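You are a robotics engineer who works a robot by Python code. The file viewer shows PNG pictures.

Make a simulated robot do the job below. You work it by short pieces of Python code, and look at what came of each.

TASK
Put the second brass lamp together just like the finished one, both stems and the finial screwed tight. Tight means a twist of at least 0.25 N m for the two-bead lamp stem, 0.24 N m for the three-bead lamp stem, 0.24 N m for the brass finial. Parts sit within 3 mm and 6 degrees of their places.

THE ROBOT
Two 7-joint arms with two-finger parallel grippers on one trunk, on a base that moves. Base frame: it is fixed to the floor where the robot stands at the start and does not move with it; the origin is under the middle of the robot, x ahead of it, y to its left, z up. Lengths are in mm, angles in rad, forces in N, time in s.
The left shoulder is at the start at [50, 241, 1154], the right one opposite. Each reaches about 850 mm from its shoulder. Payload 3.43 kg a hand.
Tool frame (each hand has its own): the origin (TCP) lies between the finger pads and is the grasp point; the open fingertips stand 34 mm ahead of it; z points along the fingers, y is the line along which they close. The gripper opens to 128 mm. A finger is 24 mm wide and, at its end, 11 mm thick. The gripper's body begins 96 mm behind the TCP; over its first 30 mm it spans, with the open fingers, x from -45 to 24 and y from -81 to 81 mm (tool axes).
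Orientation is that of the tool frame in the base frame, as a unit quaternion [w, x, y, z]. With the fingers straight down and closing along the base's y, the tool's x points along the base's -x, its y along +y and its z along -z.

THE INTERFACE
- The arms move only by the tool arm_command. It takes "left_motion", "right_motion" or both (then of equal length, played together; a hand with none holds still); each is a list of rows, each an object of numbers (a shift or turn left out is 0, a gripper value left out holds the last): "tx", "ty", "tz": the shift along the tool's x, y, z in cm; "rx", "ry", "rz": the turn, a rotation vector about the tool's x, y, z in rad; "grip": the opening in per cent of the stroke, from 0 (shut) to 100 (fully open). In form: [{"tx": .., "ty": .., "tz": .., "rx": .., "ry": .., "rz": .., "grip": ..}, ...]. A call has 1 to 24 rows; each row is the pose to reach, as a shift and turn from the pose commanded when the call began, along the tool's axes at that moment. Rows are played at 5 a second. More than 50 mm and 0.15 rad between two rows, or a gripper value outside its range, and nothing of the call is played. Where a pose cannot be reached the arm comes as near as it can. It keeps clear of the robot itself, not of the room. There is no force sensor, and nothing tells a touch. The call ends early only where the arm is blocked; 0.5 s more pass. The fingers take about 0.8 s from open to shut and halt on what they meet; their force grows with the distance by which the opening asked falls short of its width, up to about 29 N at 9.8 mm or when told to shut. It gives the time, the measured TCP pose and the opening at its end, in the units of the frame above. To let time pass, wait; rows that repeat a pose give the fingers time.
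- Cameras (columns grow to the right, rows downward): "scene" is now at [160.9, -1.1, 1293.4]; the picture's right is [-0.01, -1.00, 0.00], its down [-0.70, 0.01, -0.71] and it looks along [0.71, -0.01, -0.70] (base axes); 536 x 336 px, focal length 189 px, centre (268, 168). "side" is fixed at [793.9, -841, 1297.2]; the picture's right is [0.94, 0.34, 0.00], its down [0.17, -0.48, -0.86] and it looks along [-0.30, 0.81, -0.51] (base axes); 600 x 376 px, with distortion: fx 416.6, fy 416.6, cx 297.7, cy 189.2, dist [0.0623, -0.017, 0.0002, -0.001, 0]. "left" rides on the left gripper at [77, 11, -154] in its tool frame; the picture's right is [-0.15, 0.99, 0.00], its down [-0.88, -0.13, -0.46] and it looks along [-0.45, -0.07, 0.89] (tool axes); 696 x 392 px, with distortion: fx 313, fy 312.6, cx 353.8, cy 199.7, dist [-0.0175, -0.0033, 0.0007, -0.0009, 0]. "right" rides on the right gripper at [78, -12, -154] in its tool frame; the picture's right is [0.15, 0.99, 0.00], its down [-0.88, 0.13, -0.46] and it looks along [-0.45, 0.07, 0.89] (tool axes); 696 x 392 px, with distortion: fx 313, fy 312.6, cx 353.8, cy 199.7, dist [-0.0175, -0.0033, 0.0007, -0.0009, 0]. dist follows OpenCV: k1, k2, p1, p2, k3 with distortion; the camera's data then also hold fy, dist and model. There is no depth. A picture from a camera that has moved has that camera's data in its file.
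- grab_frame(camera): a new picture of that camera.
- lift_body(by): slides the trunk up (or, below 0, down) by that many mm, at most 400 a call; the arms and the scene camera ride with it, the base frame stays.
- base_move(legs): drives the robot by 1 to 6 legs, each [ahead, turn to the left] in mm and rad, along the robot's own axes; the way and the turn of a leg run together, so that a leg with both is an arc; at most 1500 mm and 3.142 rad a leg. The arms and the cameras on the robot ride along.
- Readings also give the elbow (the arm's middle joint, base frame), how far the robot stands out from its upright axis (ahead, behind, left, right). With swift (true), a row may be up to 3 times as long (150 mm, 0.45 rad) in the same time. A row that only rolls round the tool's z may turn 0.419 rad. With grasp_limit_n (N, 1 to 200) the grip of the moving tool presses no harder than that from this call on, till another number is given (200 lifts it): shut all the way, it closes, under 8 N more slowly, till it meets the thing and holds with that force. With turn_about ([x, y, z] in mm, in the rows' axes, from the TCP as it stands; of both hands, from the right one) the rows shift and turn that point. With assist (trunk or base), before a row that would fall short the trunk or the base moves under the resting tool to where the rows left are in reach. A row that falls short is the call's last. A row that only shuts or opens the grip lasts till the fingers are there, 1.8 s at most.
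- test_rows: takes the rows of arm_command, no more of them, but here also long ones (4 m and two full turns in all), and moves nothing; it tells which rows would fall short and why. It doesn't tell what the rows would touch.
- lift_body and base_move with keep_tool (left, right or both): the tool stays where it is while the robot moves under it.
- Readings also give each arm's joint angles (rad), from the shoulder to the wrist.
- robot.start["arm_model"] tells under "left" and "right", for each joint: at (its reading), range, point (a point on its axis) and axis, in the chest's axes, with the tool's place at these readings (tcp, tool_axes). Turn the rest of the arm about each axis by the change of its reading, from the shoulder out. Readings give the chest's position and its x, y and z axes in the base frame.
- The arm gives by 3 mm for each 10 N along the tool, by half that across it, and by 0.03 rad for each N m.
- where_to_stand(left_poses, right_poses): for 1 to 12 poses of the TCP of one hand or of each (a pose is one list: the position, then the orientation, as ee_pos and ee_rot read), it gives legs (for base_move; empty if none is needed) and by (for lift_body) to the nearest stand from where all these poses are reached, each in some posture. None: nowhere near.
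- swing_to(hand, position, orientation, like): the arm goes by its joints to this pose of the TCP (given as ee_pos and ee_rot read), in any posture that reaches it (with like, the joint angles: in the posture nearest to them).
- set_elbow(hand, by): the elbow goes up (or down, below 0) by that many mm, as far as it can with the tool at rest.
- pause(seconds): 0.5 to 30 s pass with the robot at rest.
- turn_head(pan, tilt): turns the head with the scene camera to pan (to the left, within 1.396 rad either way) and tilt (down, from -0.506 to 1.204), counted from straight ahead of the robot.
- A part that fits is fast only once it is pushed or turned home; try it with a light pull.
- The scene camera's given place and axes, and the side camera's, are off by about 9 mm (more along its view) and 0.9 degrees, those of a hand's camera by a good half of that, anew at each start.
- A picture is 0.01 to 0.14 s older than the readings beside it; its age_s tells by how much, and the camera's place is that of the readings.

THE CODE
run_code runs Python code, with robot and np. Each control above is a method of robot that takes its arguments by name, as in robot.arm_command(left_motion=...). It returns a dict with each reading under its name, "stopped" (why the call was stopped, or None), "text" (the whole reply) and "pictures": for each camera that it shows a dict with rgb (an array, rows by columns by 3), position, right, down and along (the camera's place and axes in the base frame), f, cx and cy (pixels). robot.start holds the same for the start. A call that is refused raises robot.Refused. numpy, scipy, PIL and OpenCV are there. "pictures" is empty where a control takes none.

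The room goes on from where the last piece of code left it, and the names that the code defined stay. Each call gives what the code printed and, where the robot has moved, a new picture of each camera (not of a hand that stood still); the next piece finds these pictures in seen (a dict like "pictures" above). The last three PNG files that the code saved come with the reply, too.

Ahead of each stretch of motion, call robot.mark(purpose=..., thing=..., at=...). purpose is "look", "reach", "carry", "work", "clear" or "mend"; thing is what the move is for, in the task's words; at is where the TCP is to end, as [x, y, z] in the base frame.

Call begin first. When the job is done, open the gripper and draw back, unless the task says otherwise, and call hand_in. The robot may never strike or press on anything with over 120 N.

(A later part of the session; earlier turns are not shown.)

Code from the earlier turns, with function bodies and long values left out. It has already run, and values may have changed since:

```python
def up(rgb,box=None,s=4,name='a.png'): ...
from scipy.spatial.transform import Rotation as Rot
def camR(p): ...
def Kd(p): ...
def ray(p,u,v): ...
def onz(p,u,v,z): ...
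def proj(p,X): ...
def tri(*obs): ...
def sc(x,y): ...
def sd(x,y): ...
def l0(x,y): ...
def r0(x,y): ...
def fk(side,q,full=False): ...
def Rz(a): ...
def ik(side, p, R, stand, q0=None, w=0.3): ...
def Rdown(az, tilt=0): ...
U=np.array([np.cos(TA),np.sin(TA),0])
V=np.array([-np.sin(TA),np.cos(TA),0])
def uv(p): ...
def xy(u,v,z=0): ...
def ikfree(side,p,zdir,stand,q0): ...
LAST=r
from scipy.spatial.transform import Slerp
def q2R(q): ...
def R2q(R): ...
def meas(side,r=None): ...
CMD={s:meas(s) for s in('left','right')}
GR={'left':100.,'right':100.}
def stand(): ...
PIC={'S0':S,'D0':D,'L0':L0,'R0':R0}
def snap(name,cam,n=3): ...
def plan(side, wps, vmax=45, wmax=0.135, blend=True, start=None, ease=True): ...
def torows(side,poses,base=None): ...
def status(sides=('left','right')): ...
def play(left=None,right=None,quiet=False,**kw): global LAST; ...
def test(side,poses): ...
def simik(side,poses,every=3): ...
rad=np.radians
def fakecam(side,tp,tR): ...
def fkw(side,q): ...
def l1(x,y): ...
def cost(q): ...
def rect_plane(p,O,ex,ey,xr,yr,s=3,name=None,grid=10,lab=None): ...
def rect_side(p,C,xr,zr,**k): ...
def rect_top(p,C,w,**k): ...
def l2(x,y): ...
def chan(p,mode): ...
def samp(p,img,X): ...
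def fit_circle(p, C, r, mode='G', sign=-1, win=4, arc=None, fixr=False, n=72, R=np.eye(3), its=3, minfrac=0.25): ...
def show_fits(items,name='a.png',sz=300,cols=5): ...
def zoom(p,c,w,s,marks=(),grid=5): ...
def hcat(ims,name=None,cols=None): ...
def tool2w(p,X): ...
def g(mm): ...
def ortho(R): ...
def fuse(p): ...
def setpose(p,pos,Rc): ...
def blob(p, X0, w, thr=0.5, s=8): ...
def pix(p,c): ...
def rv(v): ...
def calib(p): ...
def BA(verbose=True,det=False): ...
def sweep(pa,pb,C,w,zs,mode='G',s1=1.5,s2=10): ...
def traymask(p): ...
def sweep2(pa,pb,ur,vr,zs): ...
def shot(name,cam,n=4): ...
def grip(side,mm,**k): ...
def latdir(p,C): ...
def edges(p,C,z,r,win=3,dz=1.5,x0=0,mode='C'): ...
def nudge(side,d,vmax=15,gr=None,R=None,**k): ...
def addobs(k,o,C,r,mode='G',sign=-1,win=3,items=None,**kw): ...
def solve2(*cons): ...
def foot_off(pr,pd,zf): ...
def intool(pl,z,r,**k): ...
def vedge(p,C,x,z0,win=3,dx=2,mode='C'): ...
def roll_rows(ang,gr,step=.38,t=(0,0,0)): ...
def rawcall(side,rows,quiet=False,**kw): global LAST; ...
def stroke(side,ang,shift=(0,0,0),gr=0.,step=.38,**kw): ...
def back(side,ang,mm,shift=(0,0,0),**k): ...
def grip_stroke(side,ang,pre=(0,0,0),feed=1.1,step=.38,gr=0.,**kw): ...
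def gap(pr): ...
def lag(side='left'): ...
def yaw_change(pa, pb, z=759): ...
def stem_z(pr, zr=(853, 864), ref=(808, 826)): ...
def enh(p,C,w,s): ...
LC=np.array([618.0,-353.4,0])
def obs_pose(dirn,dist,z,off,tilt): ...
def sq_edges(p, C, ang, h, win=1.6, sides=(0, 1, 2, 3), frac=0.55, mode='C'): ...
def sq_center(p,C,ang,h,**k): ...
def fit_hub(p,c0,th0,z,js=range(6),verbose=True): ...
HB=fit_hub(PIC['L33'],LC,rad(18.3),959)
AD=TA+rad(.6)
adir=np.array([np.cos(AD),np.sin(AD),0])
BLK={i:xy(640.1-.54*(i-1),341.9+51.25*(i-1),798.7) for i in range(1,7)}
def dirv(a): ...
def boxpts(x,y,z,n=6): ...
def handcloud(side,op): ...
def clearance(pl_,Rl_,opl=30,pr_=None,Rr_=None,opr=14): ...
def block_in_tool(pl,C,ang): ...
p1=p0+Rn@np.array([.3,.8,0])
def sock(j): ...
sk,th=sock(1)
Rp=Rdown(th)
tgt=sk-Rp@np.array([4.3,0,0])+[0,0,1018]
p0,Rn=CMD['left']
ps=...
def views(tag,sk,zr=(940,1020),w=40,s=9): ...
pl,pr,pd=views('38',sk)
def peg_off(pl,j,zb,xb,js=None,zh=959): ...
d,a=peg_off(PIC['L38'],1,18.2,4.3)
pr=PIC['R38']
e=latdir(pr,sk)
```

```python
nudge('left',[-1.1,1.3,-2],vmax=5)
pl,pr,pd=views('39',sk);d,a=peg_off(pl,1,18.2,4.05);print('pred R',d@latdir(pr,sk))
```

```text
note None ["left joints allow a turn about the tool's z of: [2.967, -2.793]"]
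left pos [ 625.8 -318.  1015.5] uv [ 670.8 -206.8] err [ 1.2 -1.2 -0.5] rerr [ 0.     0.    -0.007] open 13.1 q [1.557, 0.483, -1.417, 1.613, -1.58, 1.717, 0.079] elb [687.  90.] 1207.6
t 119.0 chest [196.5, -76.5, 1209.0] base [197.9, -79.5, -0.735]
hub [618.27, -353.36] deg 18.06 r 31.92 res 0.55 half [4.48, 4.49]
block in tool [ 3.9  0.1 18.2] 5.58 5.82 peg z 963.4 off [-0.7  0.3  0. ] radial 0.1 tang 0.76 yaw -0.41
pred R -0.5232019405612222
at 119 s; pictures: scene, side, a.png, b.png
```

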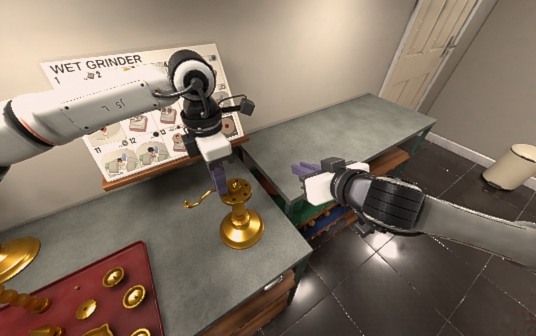

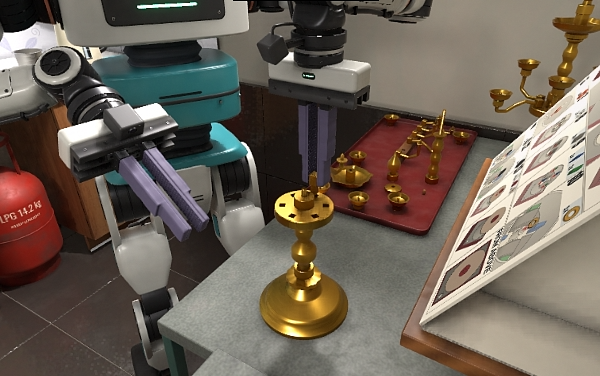

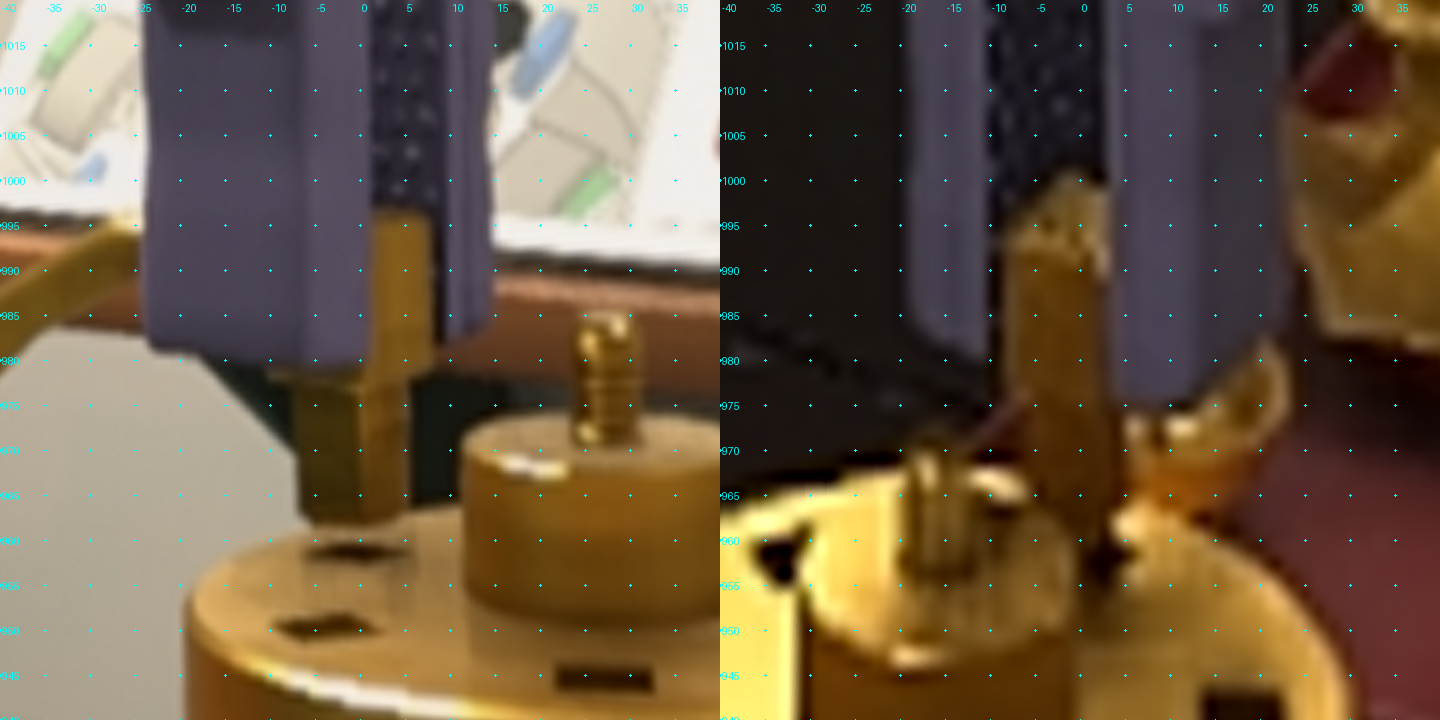

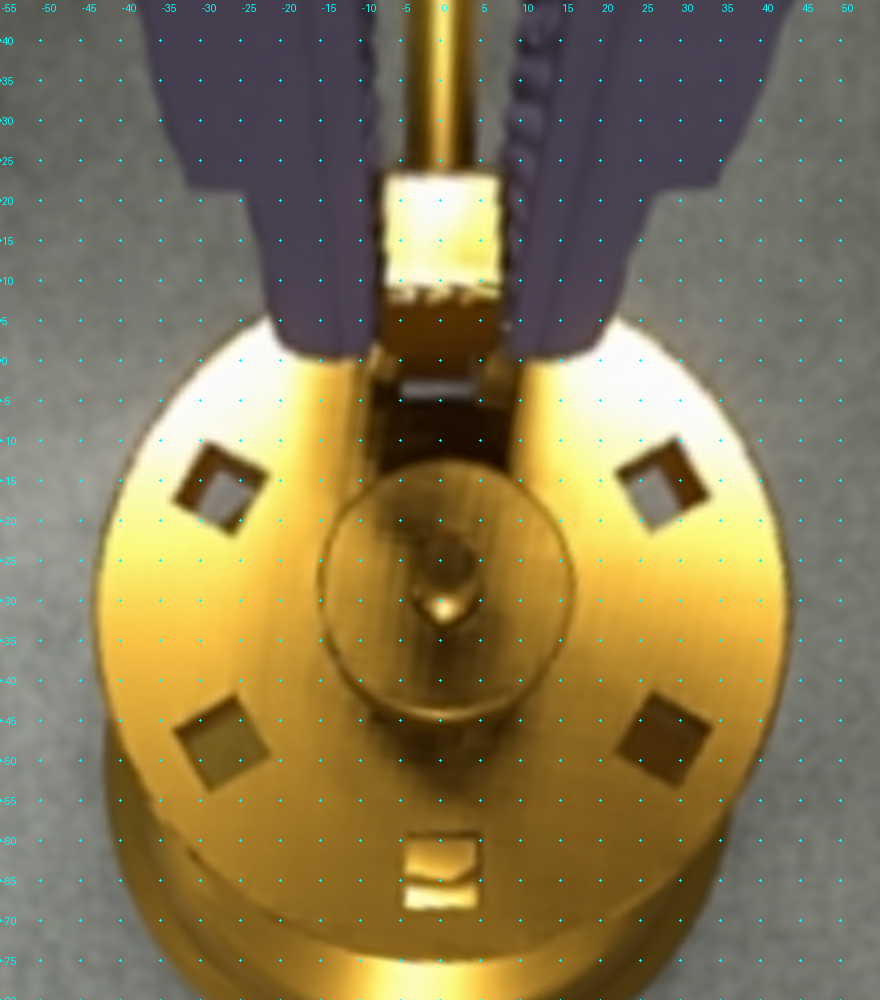

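```python
p0,Rn=CMD['left']
play(left=plan('left',[(p0+[.45,-.15,-2],None,None),(p0+[.45,-.15,-8],None,None)],vmax=2.2))
pl,pr,pd=views('40',sk);d,a=peg_off(pl,1,18.2,4.05);print('pred R',d@latdir(pr,sk))
```

```text
note None ["left joints allow a turn about the tool's z of: [2.967, -2.793]"]
left pos [ 625.8 -317.3 1007.6] uv [ 670.7 -206.2] err [ 0.7 -0.4 -0.4] rerr [-0.003 -0.005 -0.004] open 13.1 q [1.543, 0.489, -1.426, 1.62, -1.595, 1.703, 0.08] elb [686.  91.] 1205.1
t 120.3 chest [196.6, -76.7, 1209.0] base [198.0, -79.5, -0.735]
hub [618.45, -353.52] deg 18.24 r 31.86 res 0.49 half [4.48, 4.49]
block in tool [ 3.9  0.1 18.2] 5.62 5.82 peg z 954.9 off [0.1 0.6 0. ] radial 0.55 tang 0.06 yaw -0.44
pred R -0.48425924489855404
at 120 s; pictures: scene, left, side, a.png, b.png
```

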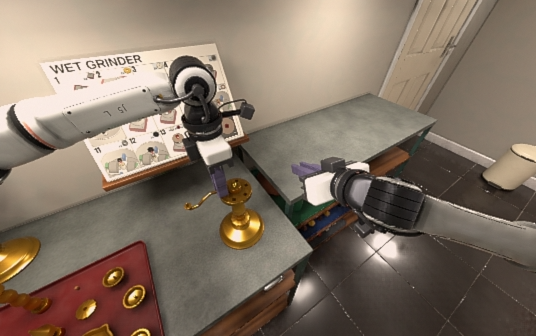

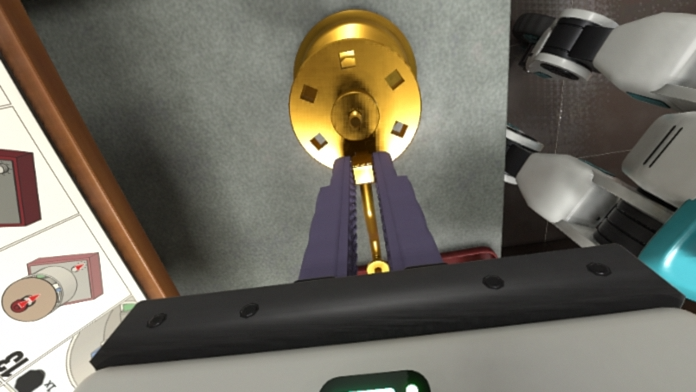

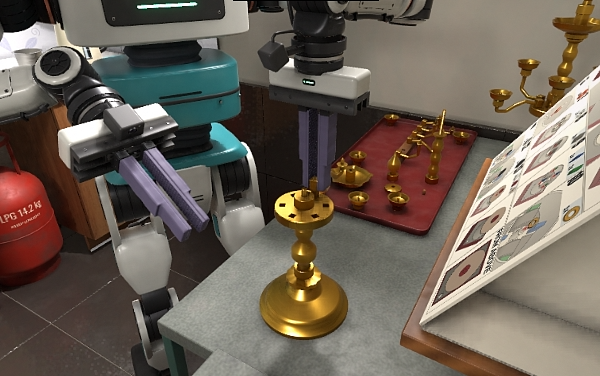

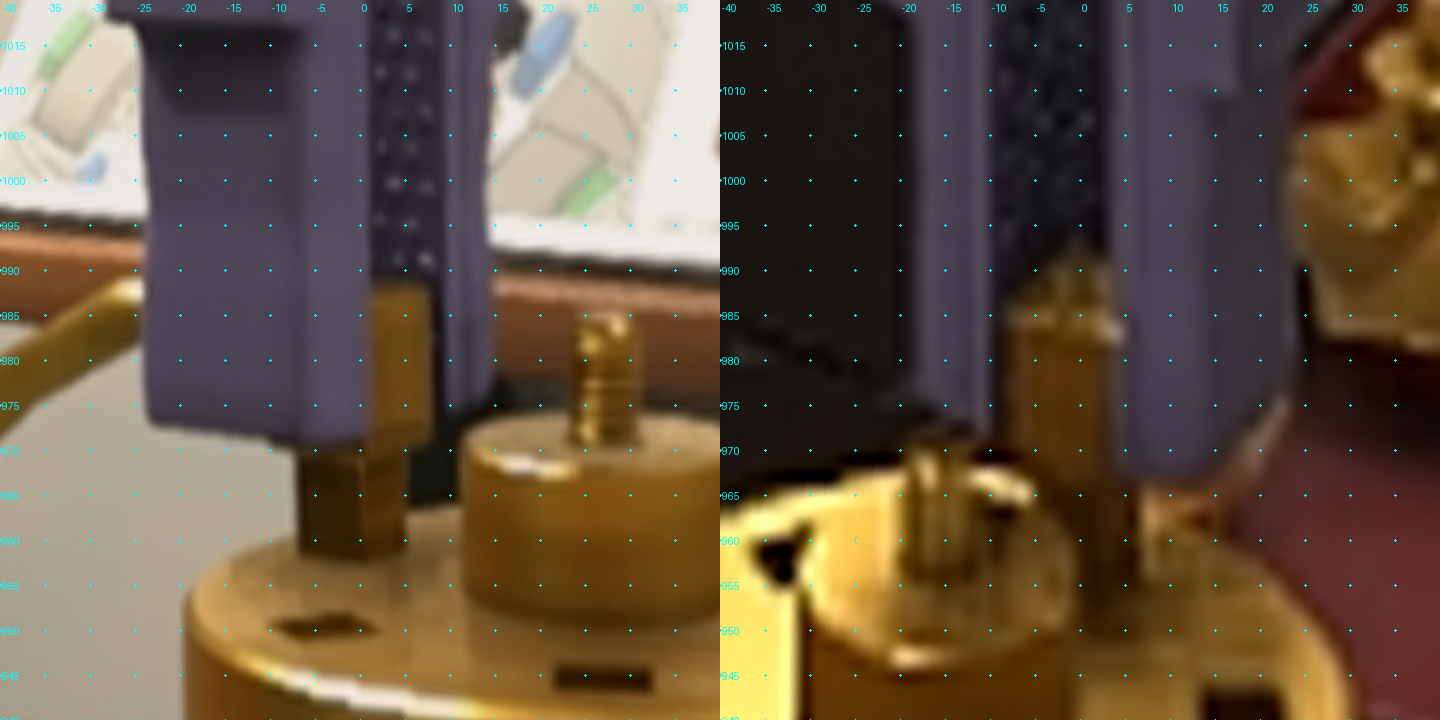

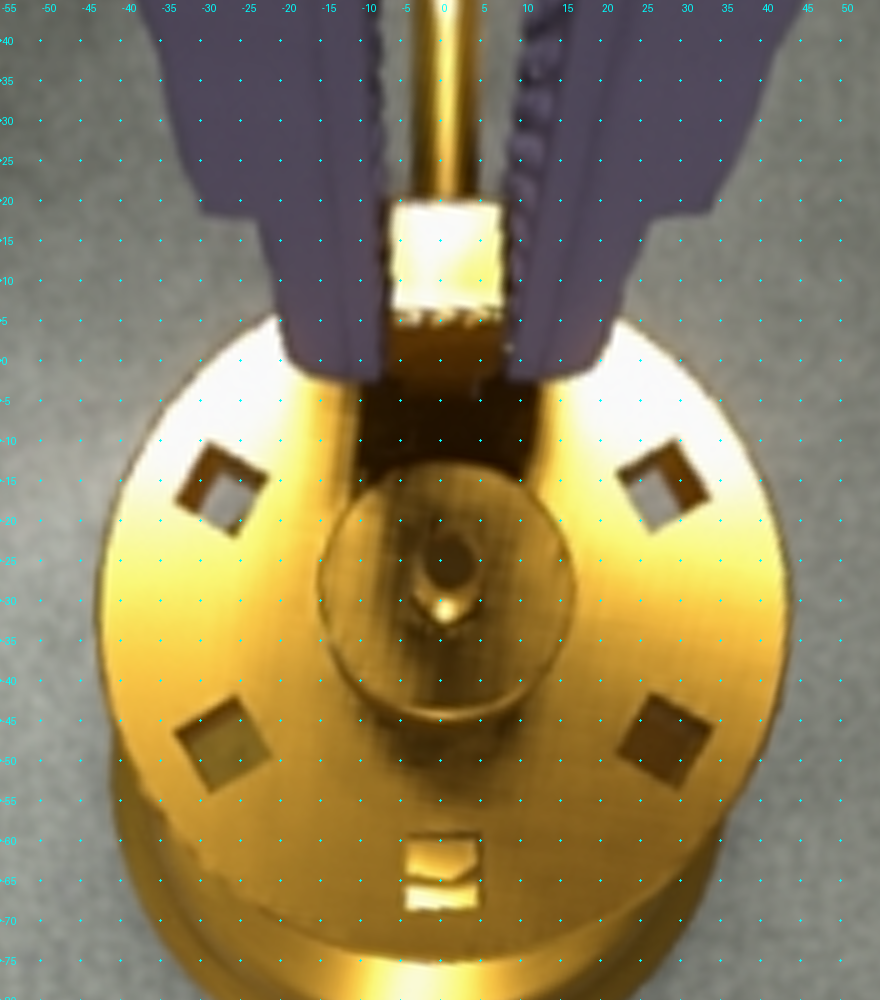

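```python
nudge('left',[0,-.2,-14],vmax=4)
pl,pr,pd=views('41',sk);d,a=peg_off(pl,1,18.2,4.05)
```

```text
note None ["left joints allow a turn about the tool's z of: [2.967, -2.967]"]
left pos [ 626.  -317.2  996.2] uv [ 670.9 -206. ] err [ 0.9 -0.1  2.2] rerr [-0.002 -0.004 -0.004] open 13.1 q [1.524, 0.489, -1.436, 1.62, -1.611, 1.684, 0.079] elb [682.  91.] 1200.8
t 121.7 chest [196.2, -76.4, 1209.1] base [197.9, -79.4, -0.735]
hub [618.53, -352.96] deg 19.05 r 31.94 res 0.57 half [4.46, 4.49]
block in tool [ 3.9  0.1 18.2] 5.65 5.82 peg z 943.7 off [0.  0.1 0. ] radial 0.13 tang 0.0 yaw -1.25
at 122 s; pictures: scene, left, side, a.png, b.png
```

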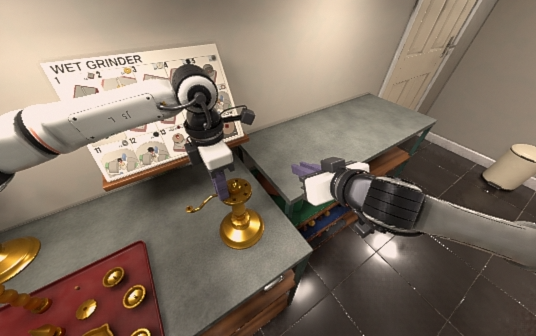

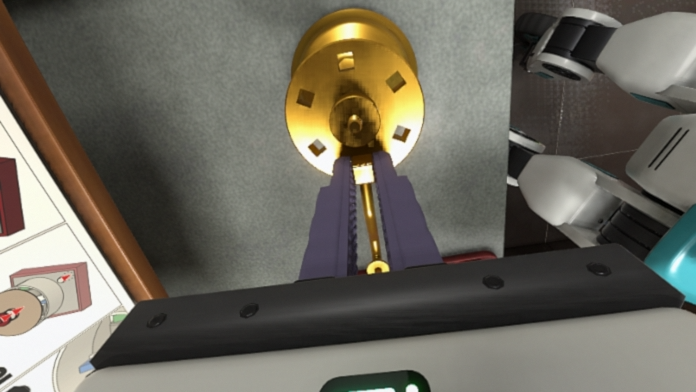

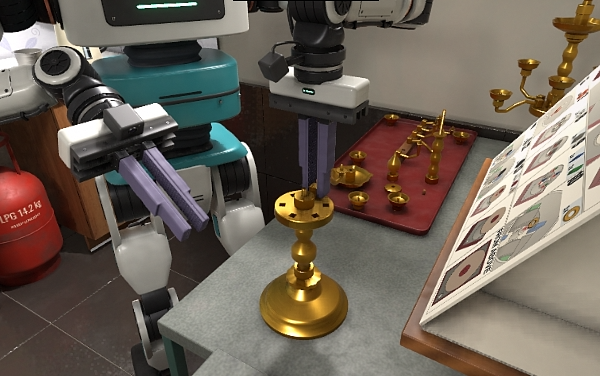

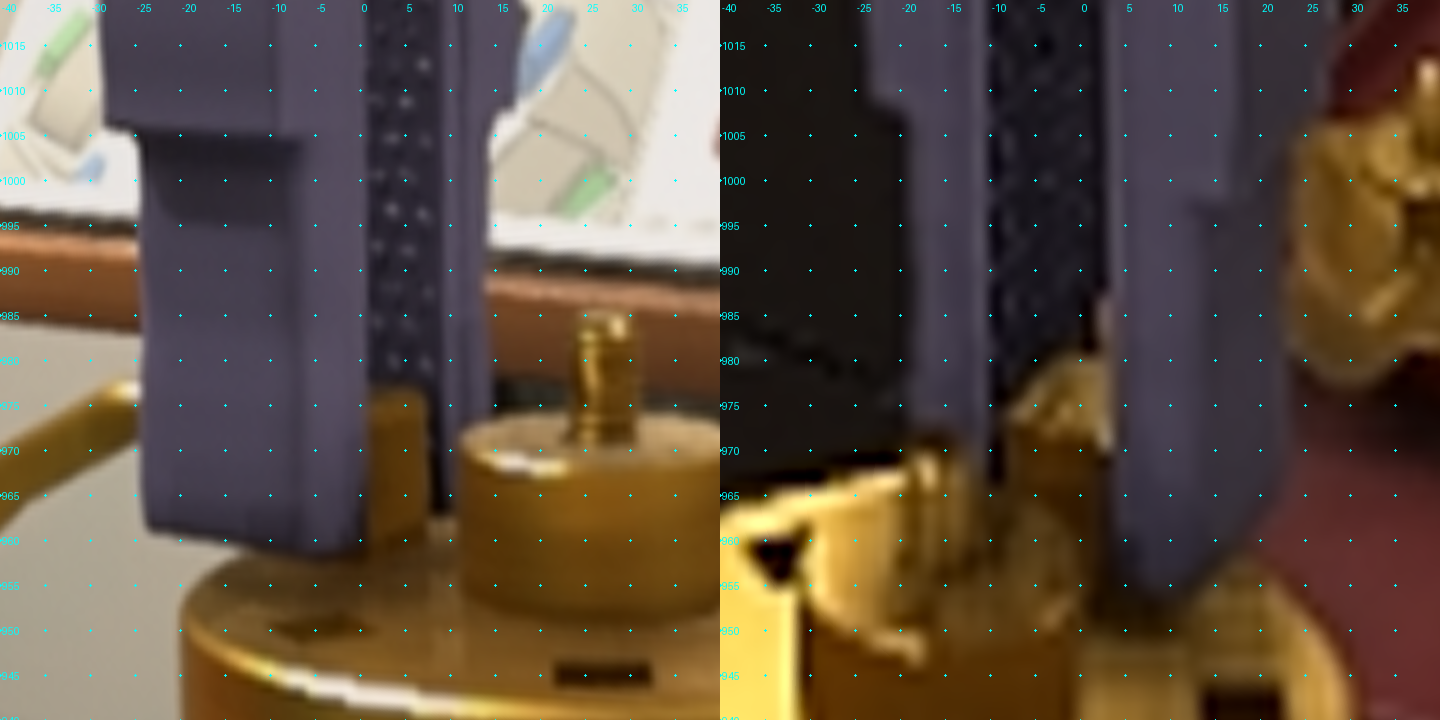

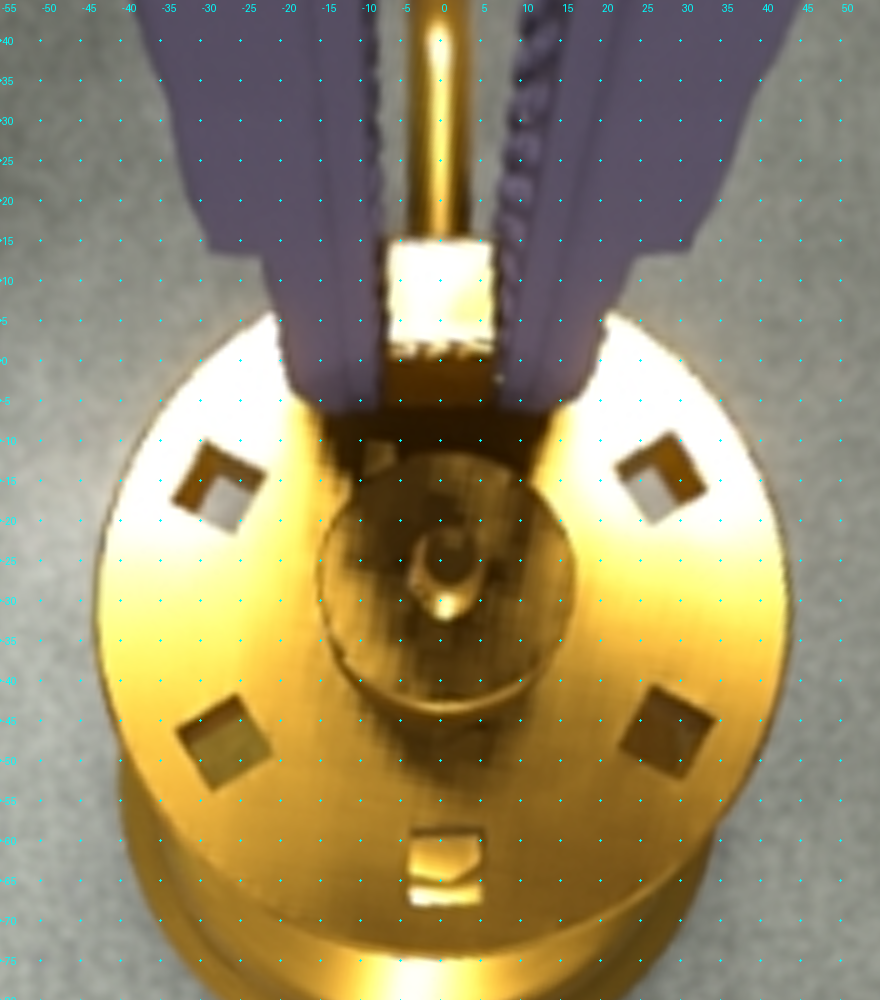

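```python
def plan(side,wps,vmax=45,wmax=.135,start=None,ease=True):
    p0,R0_=start or CMD[side];Ps=[np.array(p0,float)];Rs=[R0_];Gs=[GR[side]];vs=[]
    for w in wps:
        Ps.append(np.array(w[0],float) if w[0] is not None else Ps[-1]);Rs.append(w[1] if w[1] is not None else Rs[-1]);Gs.append(w[2] if len(w)>2 and w[2] is not None else Gs[-1]);vs.append(w[3] if len(w)>3 else vmax)
    d=[max(np.linalg.norm(Ps[i+1]-Ps[i])/vs[i],np.linalg.norm(Rot.from_matrix(Rs[i+1]@Rs[i].T).as_rotvec())/wmax,1e-3) for i in range(len(wps))]
    s=np.r_[0,np.cumsum(d)];Ltot=s[-1]
    n=max(int(np.ceil(Ltot+(1.5 if ease else 0)-1e-6)),1);w=np.ones(n)
    if ease and n>=4: w[0]=.5;w[-1]=.3;w[-2]=.7
    elif ease and n>=2: w[-1]=.5
    ss=np.cumsum(w)/w.sum()*Ltot;sl=Slerp(s,Rot.from_matrix(Rs));Pa=np.array(Ps)
    return [(np.array([np.interp(t,s,Pa[:,k]) for k in range(3)]),sl(min(t,Ltot)).as_matrix(),float(np.interp(t,s,Gs))) for t in ss]
def azof(R): return np.arctan2(-R[1,0],-R[0,0])
def midR(a0,a1,f): return Rdown(rad(a0+(a1-a0)*f))
RA=Rdown(AD+np.pi)
def fetch_arm(i,az_now,name,zup=1045):
    p0,Rn=CMD['left']
    robot.mark(purpose='clear',thing='lamp arm',at=(p0*[1,1,0]+[0,0,zup]).tolist())
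    grip('left',21,quiet=True)
    tg=BLK[i]*[1,1,0]+4.5*adir;vv=uv(tg)[1]
    robot.mark(purpose='reach',thing=name,at=(tg+[0,0,818]).tolist())
    a1=np.degrees(AD)+180
    wps=[(p0+[0,0,28],None,None,20),(p0*[1,1,0]+[0,0,zup],None,None),(xy(660,-60,zup+5),midR(az_now,a1,.25),None),(xy(650,270,975 if vv>400 else 960),midR(az_now,a1,.8),None),(tg+[0,0,890],RA,g(26)),(tg+[0,0,850],None,None,30),(tg+[0,0,818.6],None,g(23),12)]
    ps=plan('left',wps);test('left',ps);return ps
HB=np.array([618.4,-353.3,rad(19.0),32])
ps=fetch_arm(3,78,'low lamp arm (second)')
pr=shot('R42','right')
play(left=ps)
pl=shot('L43','left');t=block_in_tool(pl,BLK[3],AD)
pr=shot('R43','right');pd=shot('D43','side')
hcat([rect_side(pr,LC,(-140,60),(920,1020),s=5),rect_plane(pl,BLK[3],-V,U,(-50,50),(-25,75),s=5)],'a.png');
```

```text
note None ["left joints allow a turn about the tool's z of: [2.967, -2.967]"]
23 rows; every row is in reach
note None ["left joints allow a turn about the tool's z of: [2.967, -2.967]"]
left pos [710.6 326.2 817.4] uv [644.7 442.4] err [ 0.8 -2.2 -1.2] rerr [ 0.004  0.002 -0.004] open 23.2 q [1.553, 2.176, -2.072, 1.691, -1.632, 1.061, 0.103] elb [385. 448.] 1201.1
t 128.3 chest [196.0, -75.9, 1207.4] base [198.0, -79.5, -0.735]
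block [640.2 442.9] 6.22 6.38 in tool [-5.  -1.4 18.6] tcp [711.  325.2 817.3]
at 128 s; pictures: scene, left, side, a.png
```

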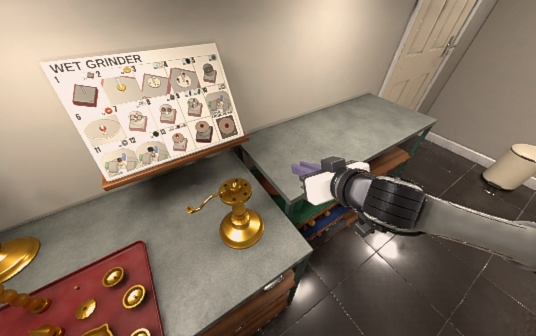

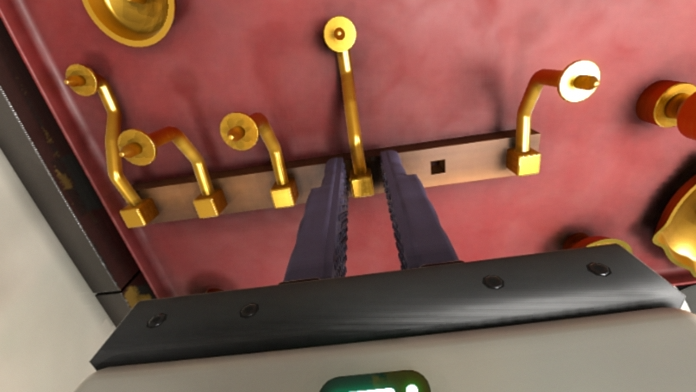

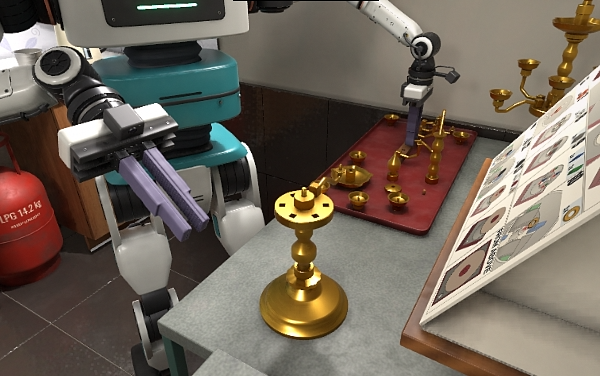

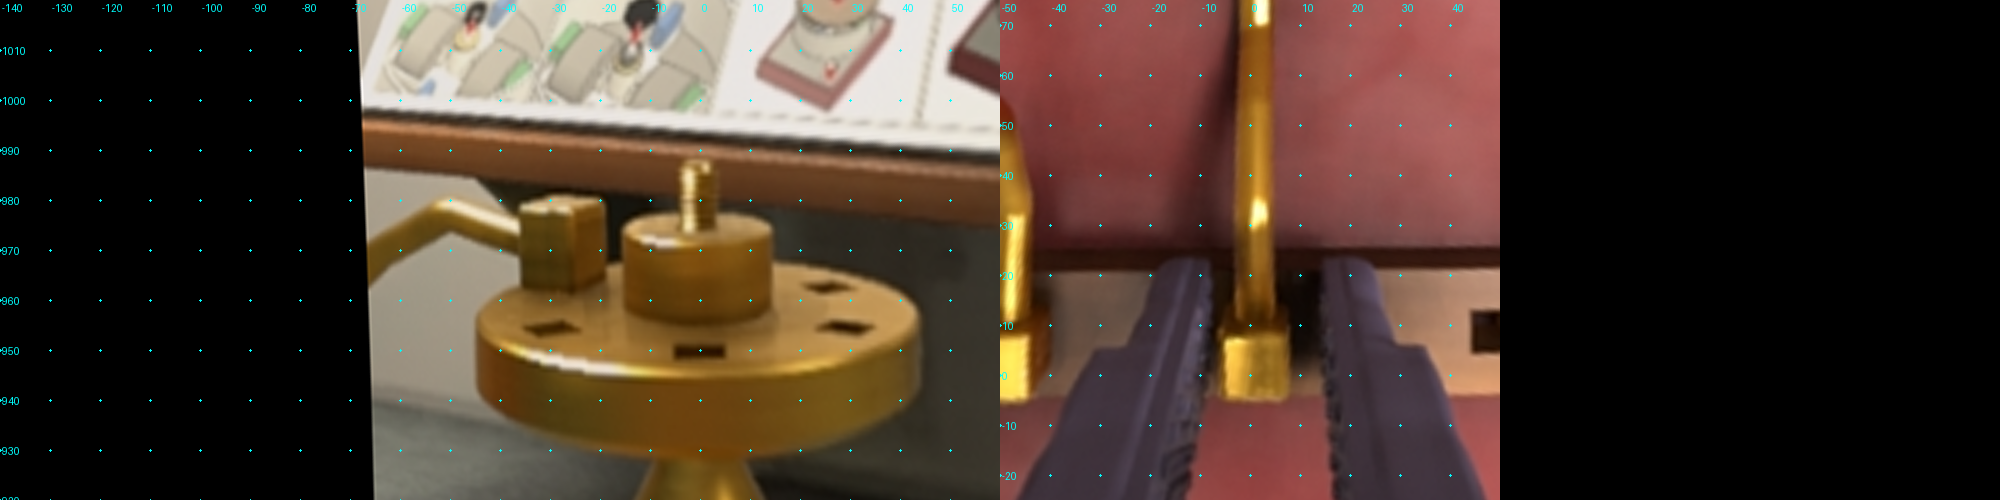

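```python
def take_arm(i,t,name,j,xb_want=-4.6):
    p0,Rn=CMD['left'];p1=p0+Rn@np.array([(t[0]-xb_want)*.6,t[1]*.7,0])
    play(left=[(p1,Rn,GR['left']),(p1,Rn,0.)],quiet=True)
    pl=shot('Lg','left');tb=block_in_tool(pl,BLK[i],AD);print('opening',LAST['left_opening'])
    return tb
def carry_arm(i,tb,j,name,az_end,zc=1052,hov=1019):
    sk,th=sock(j);Rp=Rdown(rad(az_end)+((th+np.pi-rad(az_end)+np.pi)%(2*np.pi)-np.pi));tgt=sk-Rp@np.array([tb[0],0,0])+[0,0,hov+tb[2]-18.2]
    robot.mark(purpose='carry',thing=name+' into the hub',at=(tgt-[0,0,22]).tolist())
    p0,Rn=CMD['left'];a0=np.degrees(azof(Rn))%360;vv=uv(p0)[1]
    wps=[(p0+[0,0,22],None,None,9),(p0+[0,0,60],None,None,30),(xy(630,vv-25,925),None,None),(xy(625,255,1005),midR(a0,az_end,.2),None),(xy(655,-60,zc),midR(a0,az_end,.8),None),(tgt*[1,1,0]+[0,0,zc-3],Rp,None),(tgt+[0,0,8],None,None,20),(tgt,None,None,6)]
    ps=plan('left',wps,vmax=44);test('left',ps);play(left=ps);return sk
tb=take_arm(3,t,'',5)
if 12<LAST['left_opening']<14.2:
    sk=carry_arm(3,tb,5,'low lamp arm (second)',139)
    def views(tag,sk,zr=(940,1020),w=40,s=9,yr=(-45,80)):
        pl=shot('L'+tag,'left');pr=shot('R'+tag,'right');pd=shot('D'+tag,'side')
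        hcat([rect_side(pr,sk,(-w,w),zr,s=s,grid=5),rect_side(pd,sk,(-w,w),zr,s=s,grid=5)],'a.png')
        R=pl['best'][1];ex=R[:,1]*[1,1,0];ey=-R[:,0]*[1,1,0]
        rect_plane(pl,sk+[0,0,959],-ex,ey,(-55,55),yr,s=8,name='b.png',grid=5)
        return pl,pr,pd
    pl,pr,pd=views('44',sk)
```

```text
note None ["left joints allow a turn about the tool's z of: [2.967, -2.967]"]
block [639.6 443.2] 6.45 6.9 in tool [-4.2  0.  18.9] tcp [709.9 327.1 817.6]
opening 13.3
25 rows; every row is in reach
note None ["left joints allow a turn about the tool's z of: [4.014, -1.92]"]
note None ["left joints allow a turn about the tool's z of: [3.84, -1.92]"]
left pos [ 646.9 -375.1 1019.4] uv [ 701.3 -259.5] err [ 1.2  2.  -0.3] rerr [ 0.001 -0.003  0.004] open 13.2 q [1.553, 0.302, -1.417, 1.286, -1.632, 1.71, 1.002] elb [671.  37.] 1217.0
t 135.7 chest [197.4, -76.7, 1216.9] base [197.9, -79.5, -0.735]
at 136 s; pictures: scene, left, side, a.png, b.png
```

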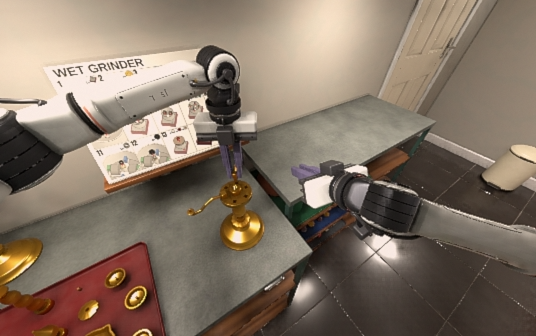

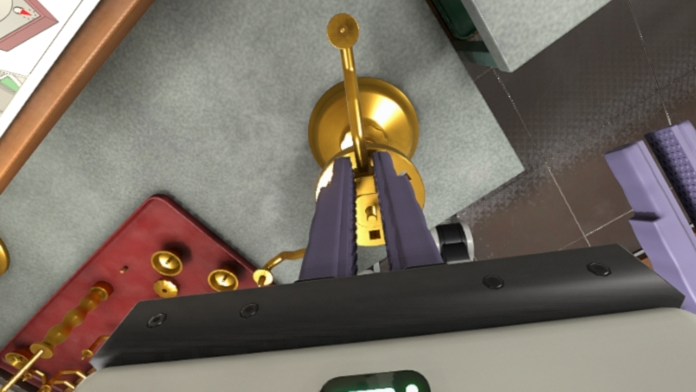

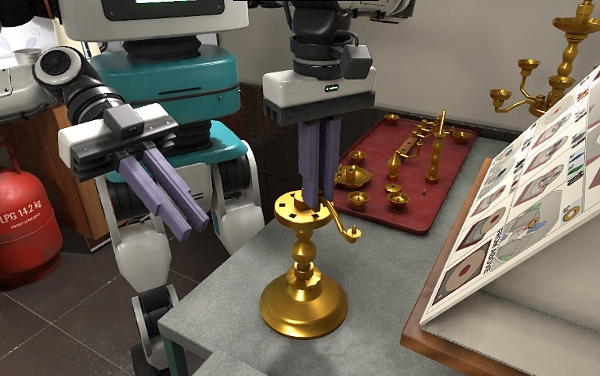

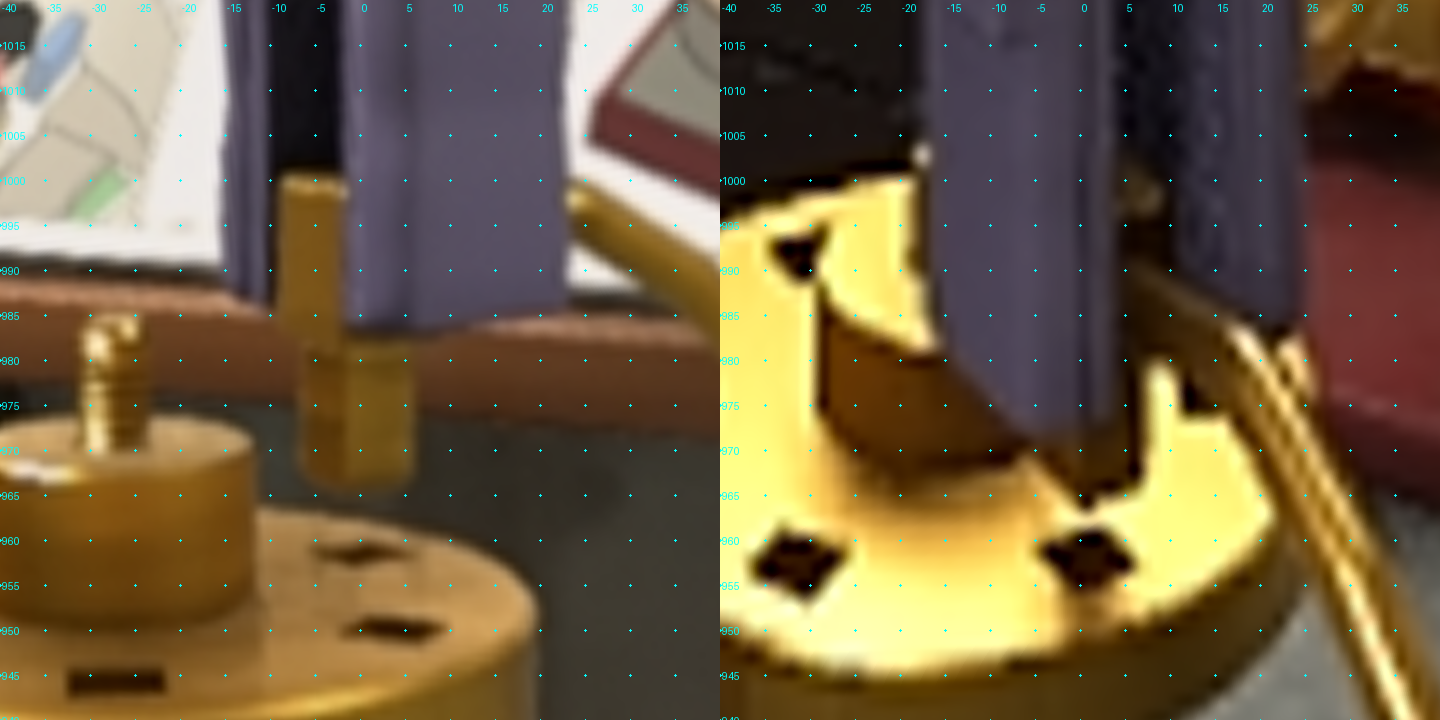

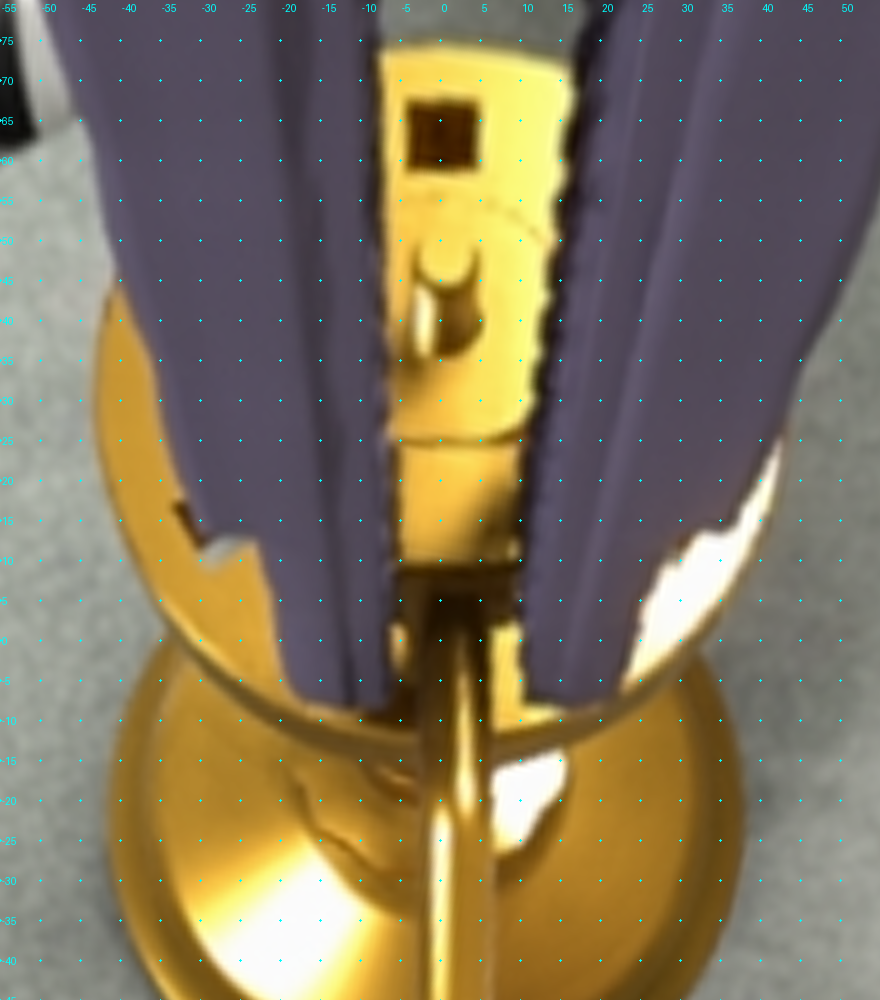

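```python
def peg_offA(pl,j,zb,xb,opp=True,zh=959,show=None):
    a=HB[2]+j*np.pi/3;ad=np.degrees(a);c0=np.array([HB[0],HB[1],zh])
    f=fit_circle(pl,c0,43.3,'C',win=1.8,arc=[(ad+35,ad+80),(ad-80,ad-35),(ad+172,ad+188)],fixr=True,n=120)
    c=f['C'].copy()
    if opp:
        so,h1,h2=sq_center(pl,c-32*dirv(a),a,4.4);a2=np.arctan2(*(c-so)[1::-1]);print('opp r',np.linalg.norm(c-so).round(2),round(h1,2),round(h2,2),'ang',np.degrees(a2).round(2)%60,end=' ');a=a2
    s=c*[1,1,0]+32*dirv(a);tp,tR=pl['best'];peg=tp+tR@np.array([xb,0.05,zb+34]);d=(peg-s)*[1,1,0]
    print('rim',c.round(2),f['n'],f['tot'],'peg z',peg[2].round(1),'off',d.round(2).tolist(),'radial',(d@dirv(a)).round(2),'tang',(d@dirv(a+np.pi/2)).round(2),'yaw',round((np.degrees(azof(tR)-a)+90)%180-90,2))
    if show: show_fits([(pl,f,'')],show,sz=600)
    return d
d=peg_offA(PIC['L44'],5,tb[2],tb[0],show='a.png');print('pred R',d@latdir(pr,sk),'D',d@latdir(pd,sk),latdir(pr,sk).tolist(),latdir(pd,sk).tolist())
```

```text
opp r 32.4 4.5 4.5 ang 18.29 rim [ 619.2 -354.5  959. ] 35 36 peg z 966.4 off [1.0, 1.51, 0.0] radial -0.26 tang 1.79 yaw 0.95
pred R -1.240864629710254 D 1.4039094682693596 [0.2285004902497363, -0.9735437976565976, 0.0] [0.9534286111687129, 0.30161877163880096, 0.0]
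at 136 s; pictures: a.png
```

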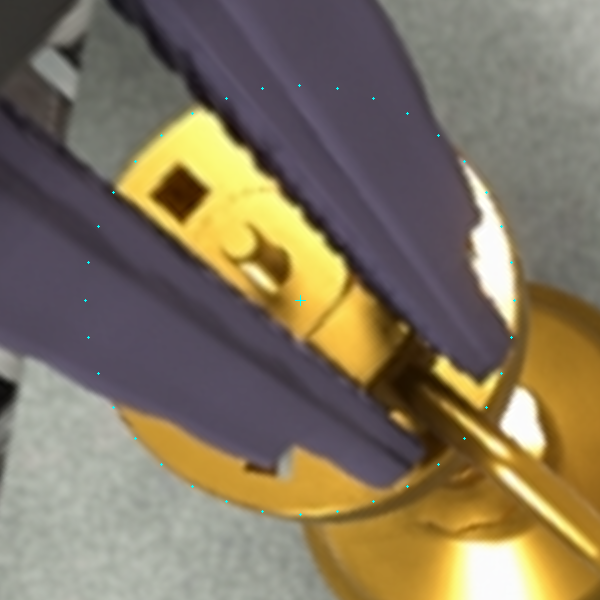

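```python
nudge('left',[-.8,-.9,-5],vmax=3)
pl,pr,pd=views('45',sk);d=peg_offA(pl,5,tb[2],tb[0]);print('pred R',d@latdir(pr,sk),'D',d@latdir(pd,sk))
```

```text
note None ["left joints allow a turn about the tool's z of: [4.014, -1.92]"]
left pos [ 643.4 -376.6 1013.4] uv [ 698.1 -261.6] err [-1.5  1.4 -1.3] rerr [ 0.001 -0.003  0.004] open 13.2 q [1.545, 0.3, -1.421, 1.293, -1.637, 1.7, 1.011] elb [676.  33.] 1209.4
t 136.8 chest [197.4, -76.7, 1216.9] base [198.0, -79.5, -0.735]
opp r 32.3 4.4 4.4 ang 18.200000000000003 rim [ 618.4 -354.5  959. ] 35 36 peg z 960.2 off [-1.73, 1.25, 0.0] radial -2.12 tang -0.22 yaw 0.99
pred R -1.6104667945528808 D -1.2707965120556421
at 137 s; pictures: scene, left, side, a.png, b.png
```

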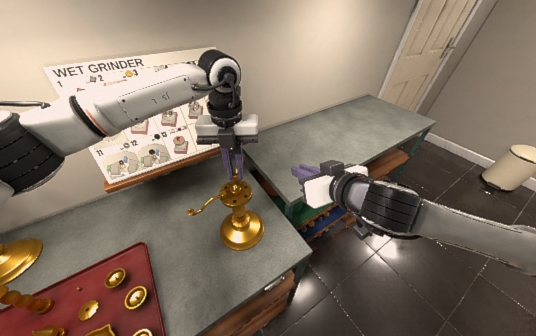

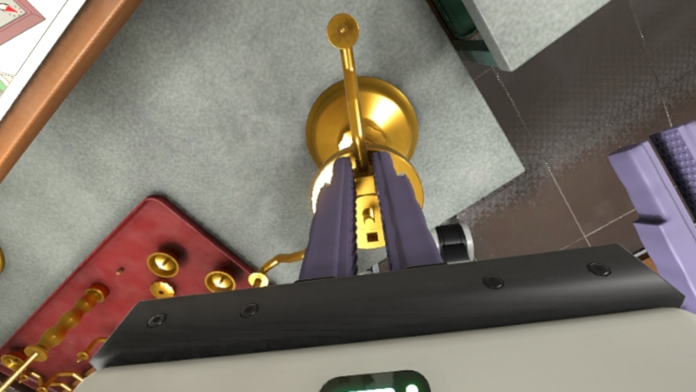

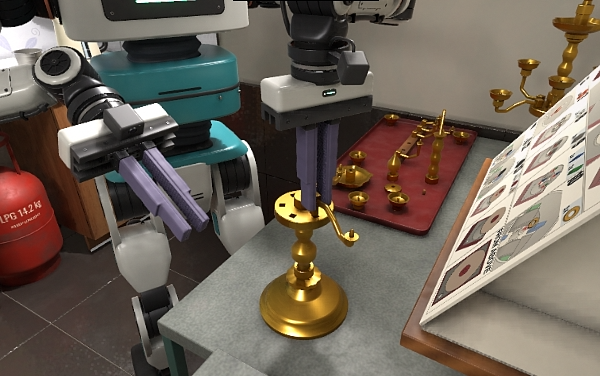

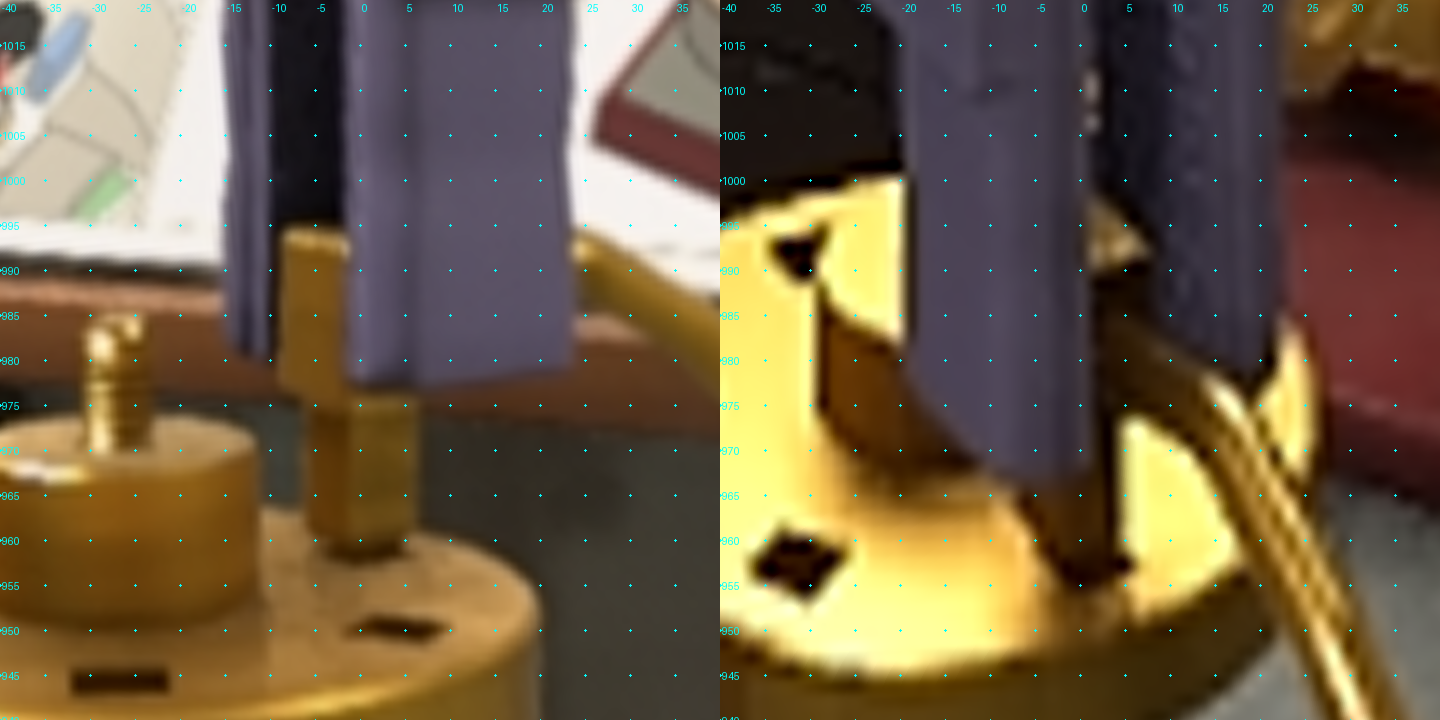

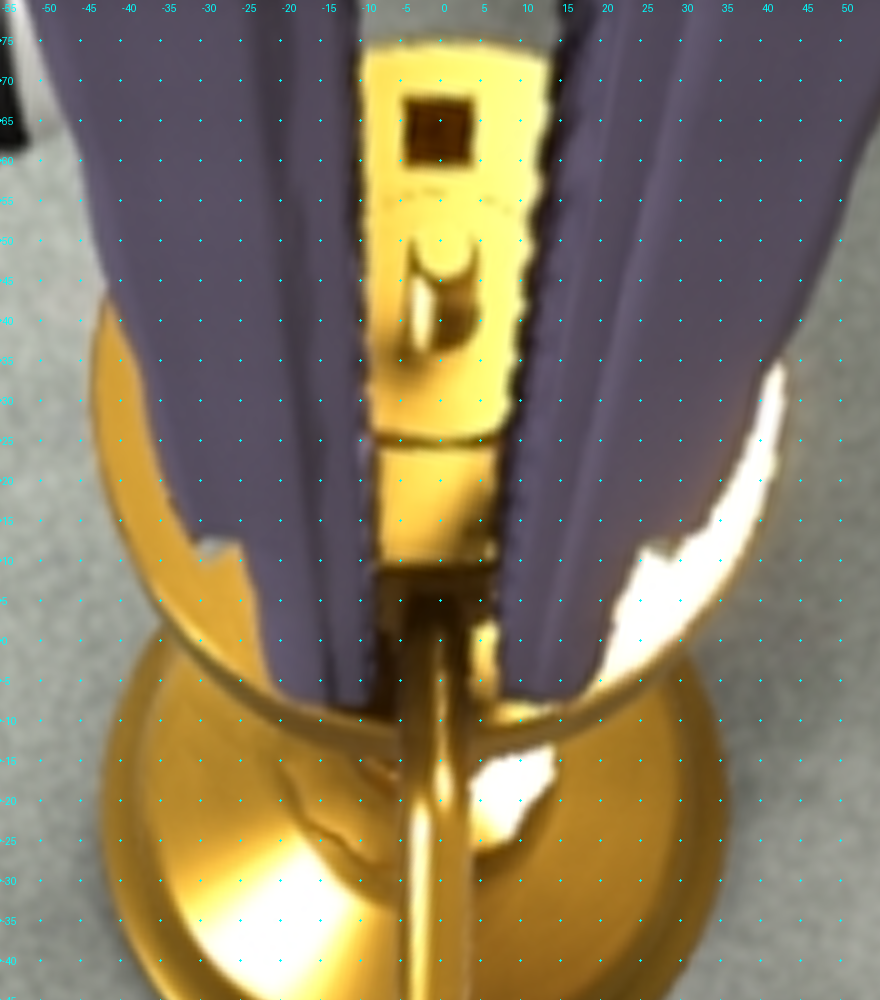

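```python
LOG=[]
def logit():
    LOG.append((CMD['left'][0].copy(),CMD['left'][1].copy(),meas('left'),np.array(LAST['left_joint angles']),stand()))
logit()
nudge('left',[.7,-.25,0],vmax=3);logit()
pl,pr,pd=views('46',sk);d=peg_offA(pl,5,tb[2],tb[0]);print('pred R',d@latdir(pr,sk),'D',d@latdir(pd,sk))
```

```text
note None ["left joints allow a turn about the tool's z of: [4.014, -1.92]"]
left pos [ 645.9 -377.9 1014.6] uv [ 700.8 -262.4] err [ 0.3  0.3 -0.1] rerr [ 0.002 -0.001  0.004] open 13.2 q [1.545, 0.298, -1.421, 1.286, -1.637, 1.7, 1.005] elb [670.  34.] 1211.2
t 137.6 chest [197.4, -76.7, 1216.9] base [198.0, -79.5, -0.735]
opp r 32.48 4.47 4.43 ang 18.159999999999997 rim [ 618.8 -354.4  959. ] 34 36 peg z 960.9 off [-0.61, 0.38, 0.0] radial -0.71 tang -0.13 yaw 1.01
pred R -0.5096837985165831 D -0.4705809406240693
at 138 s; pictures: scene, side, a.png, b.png
```

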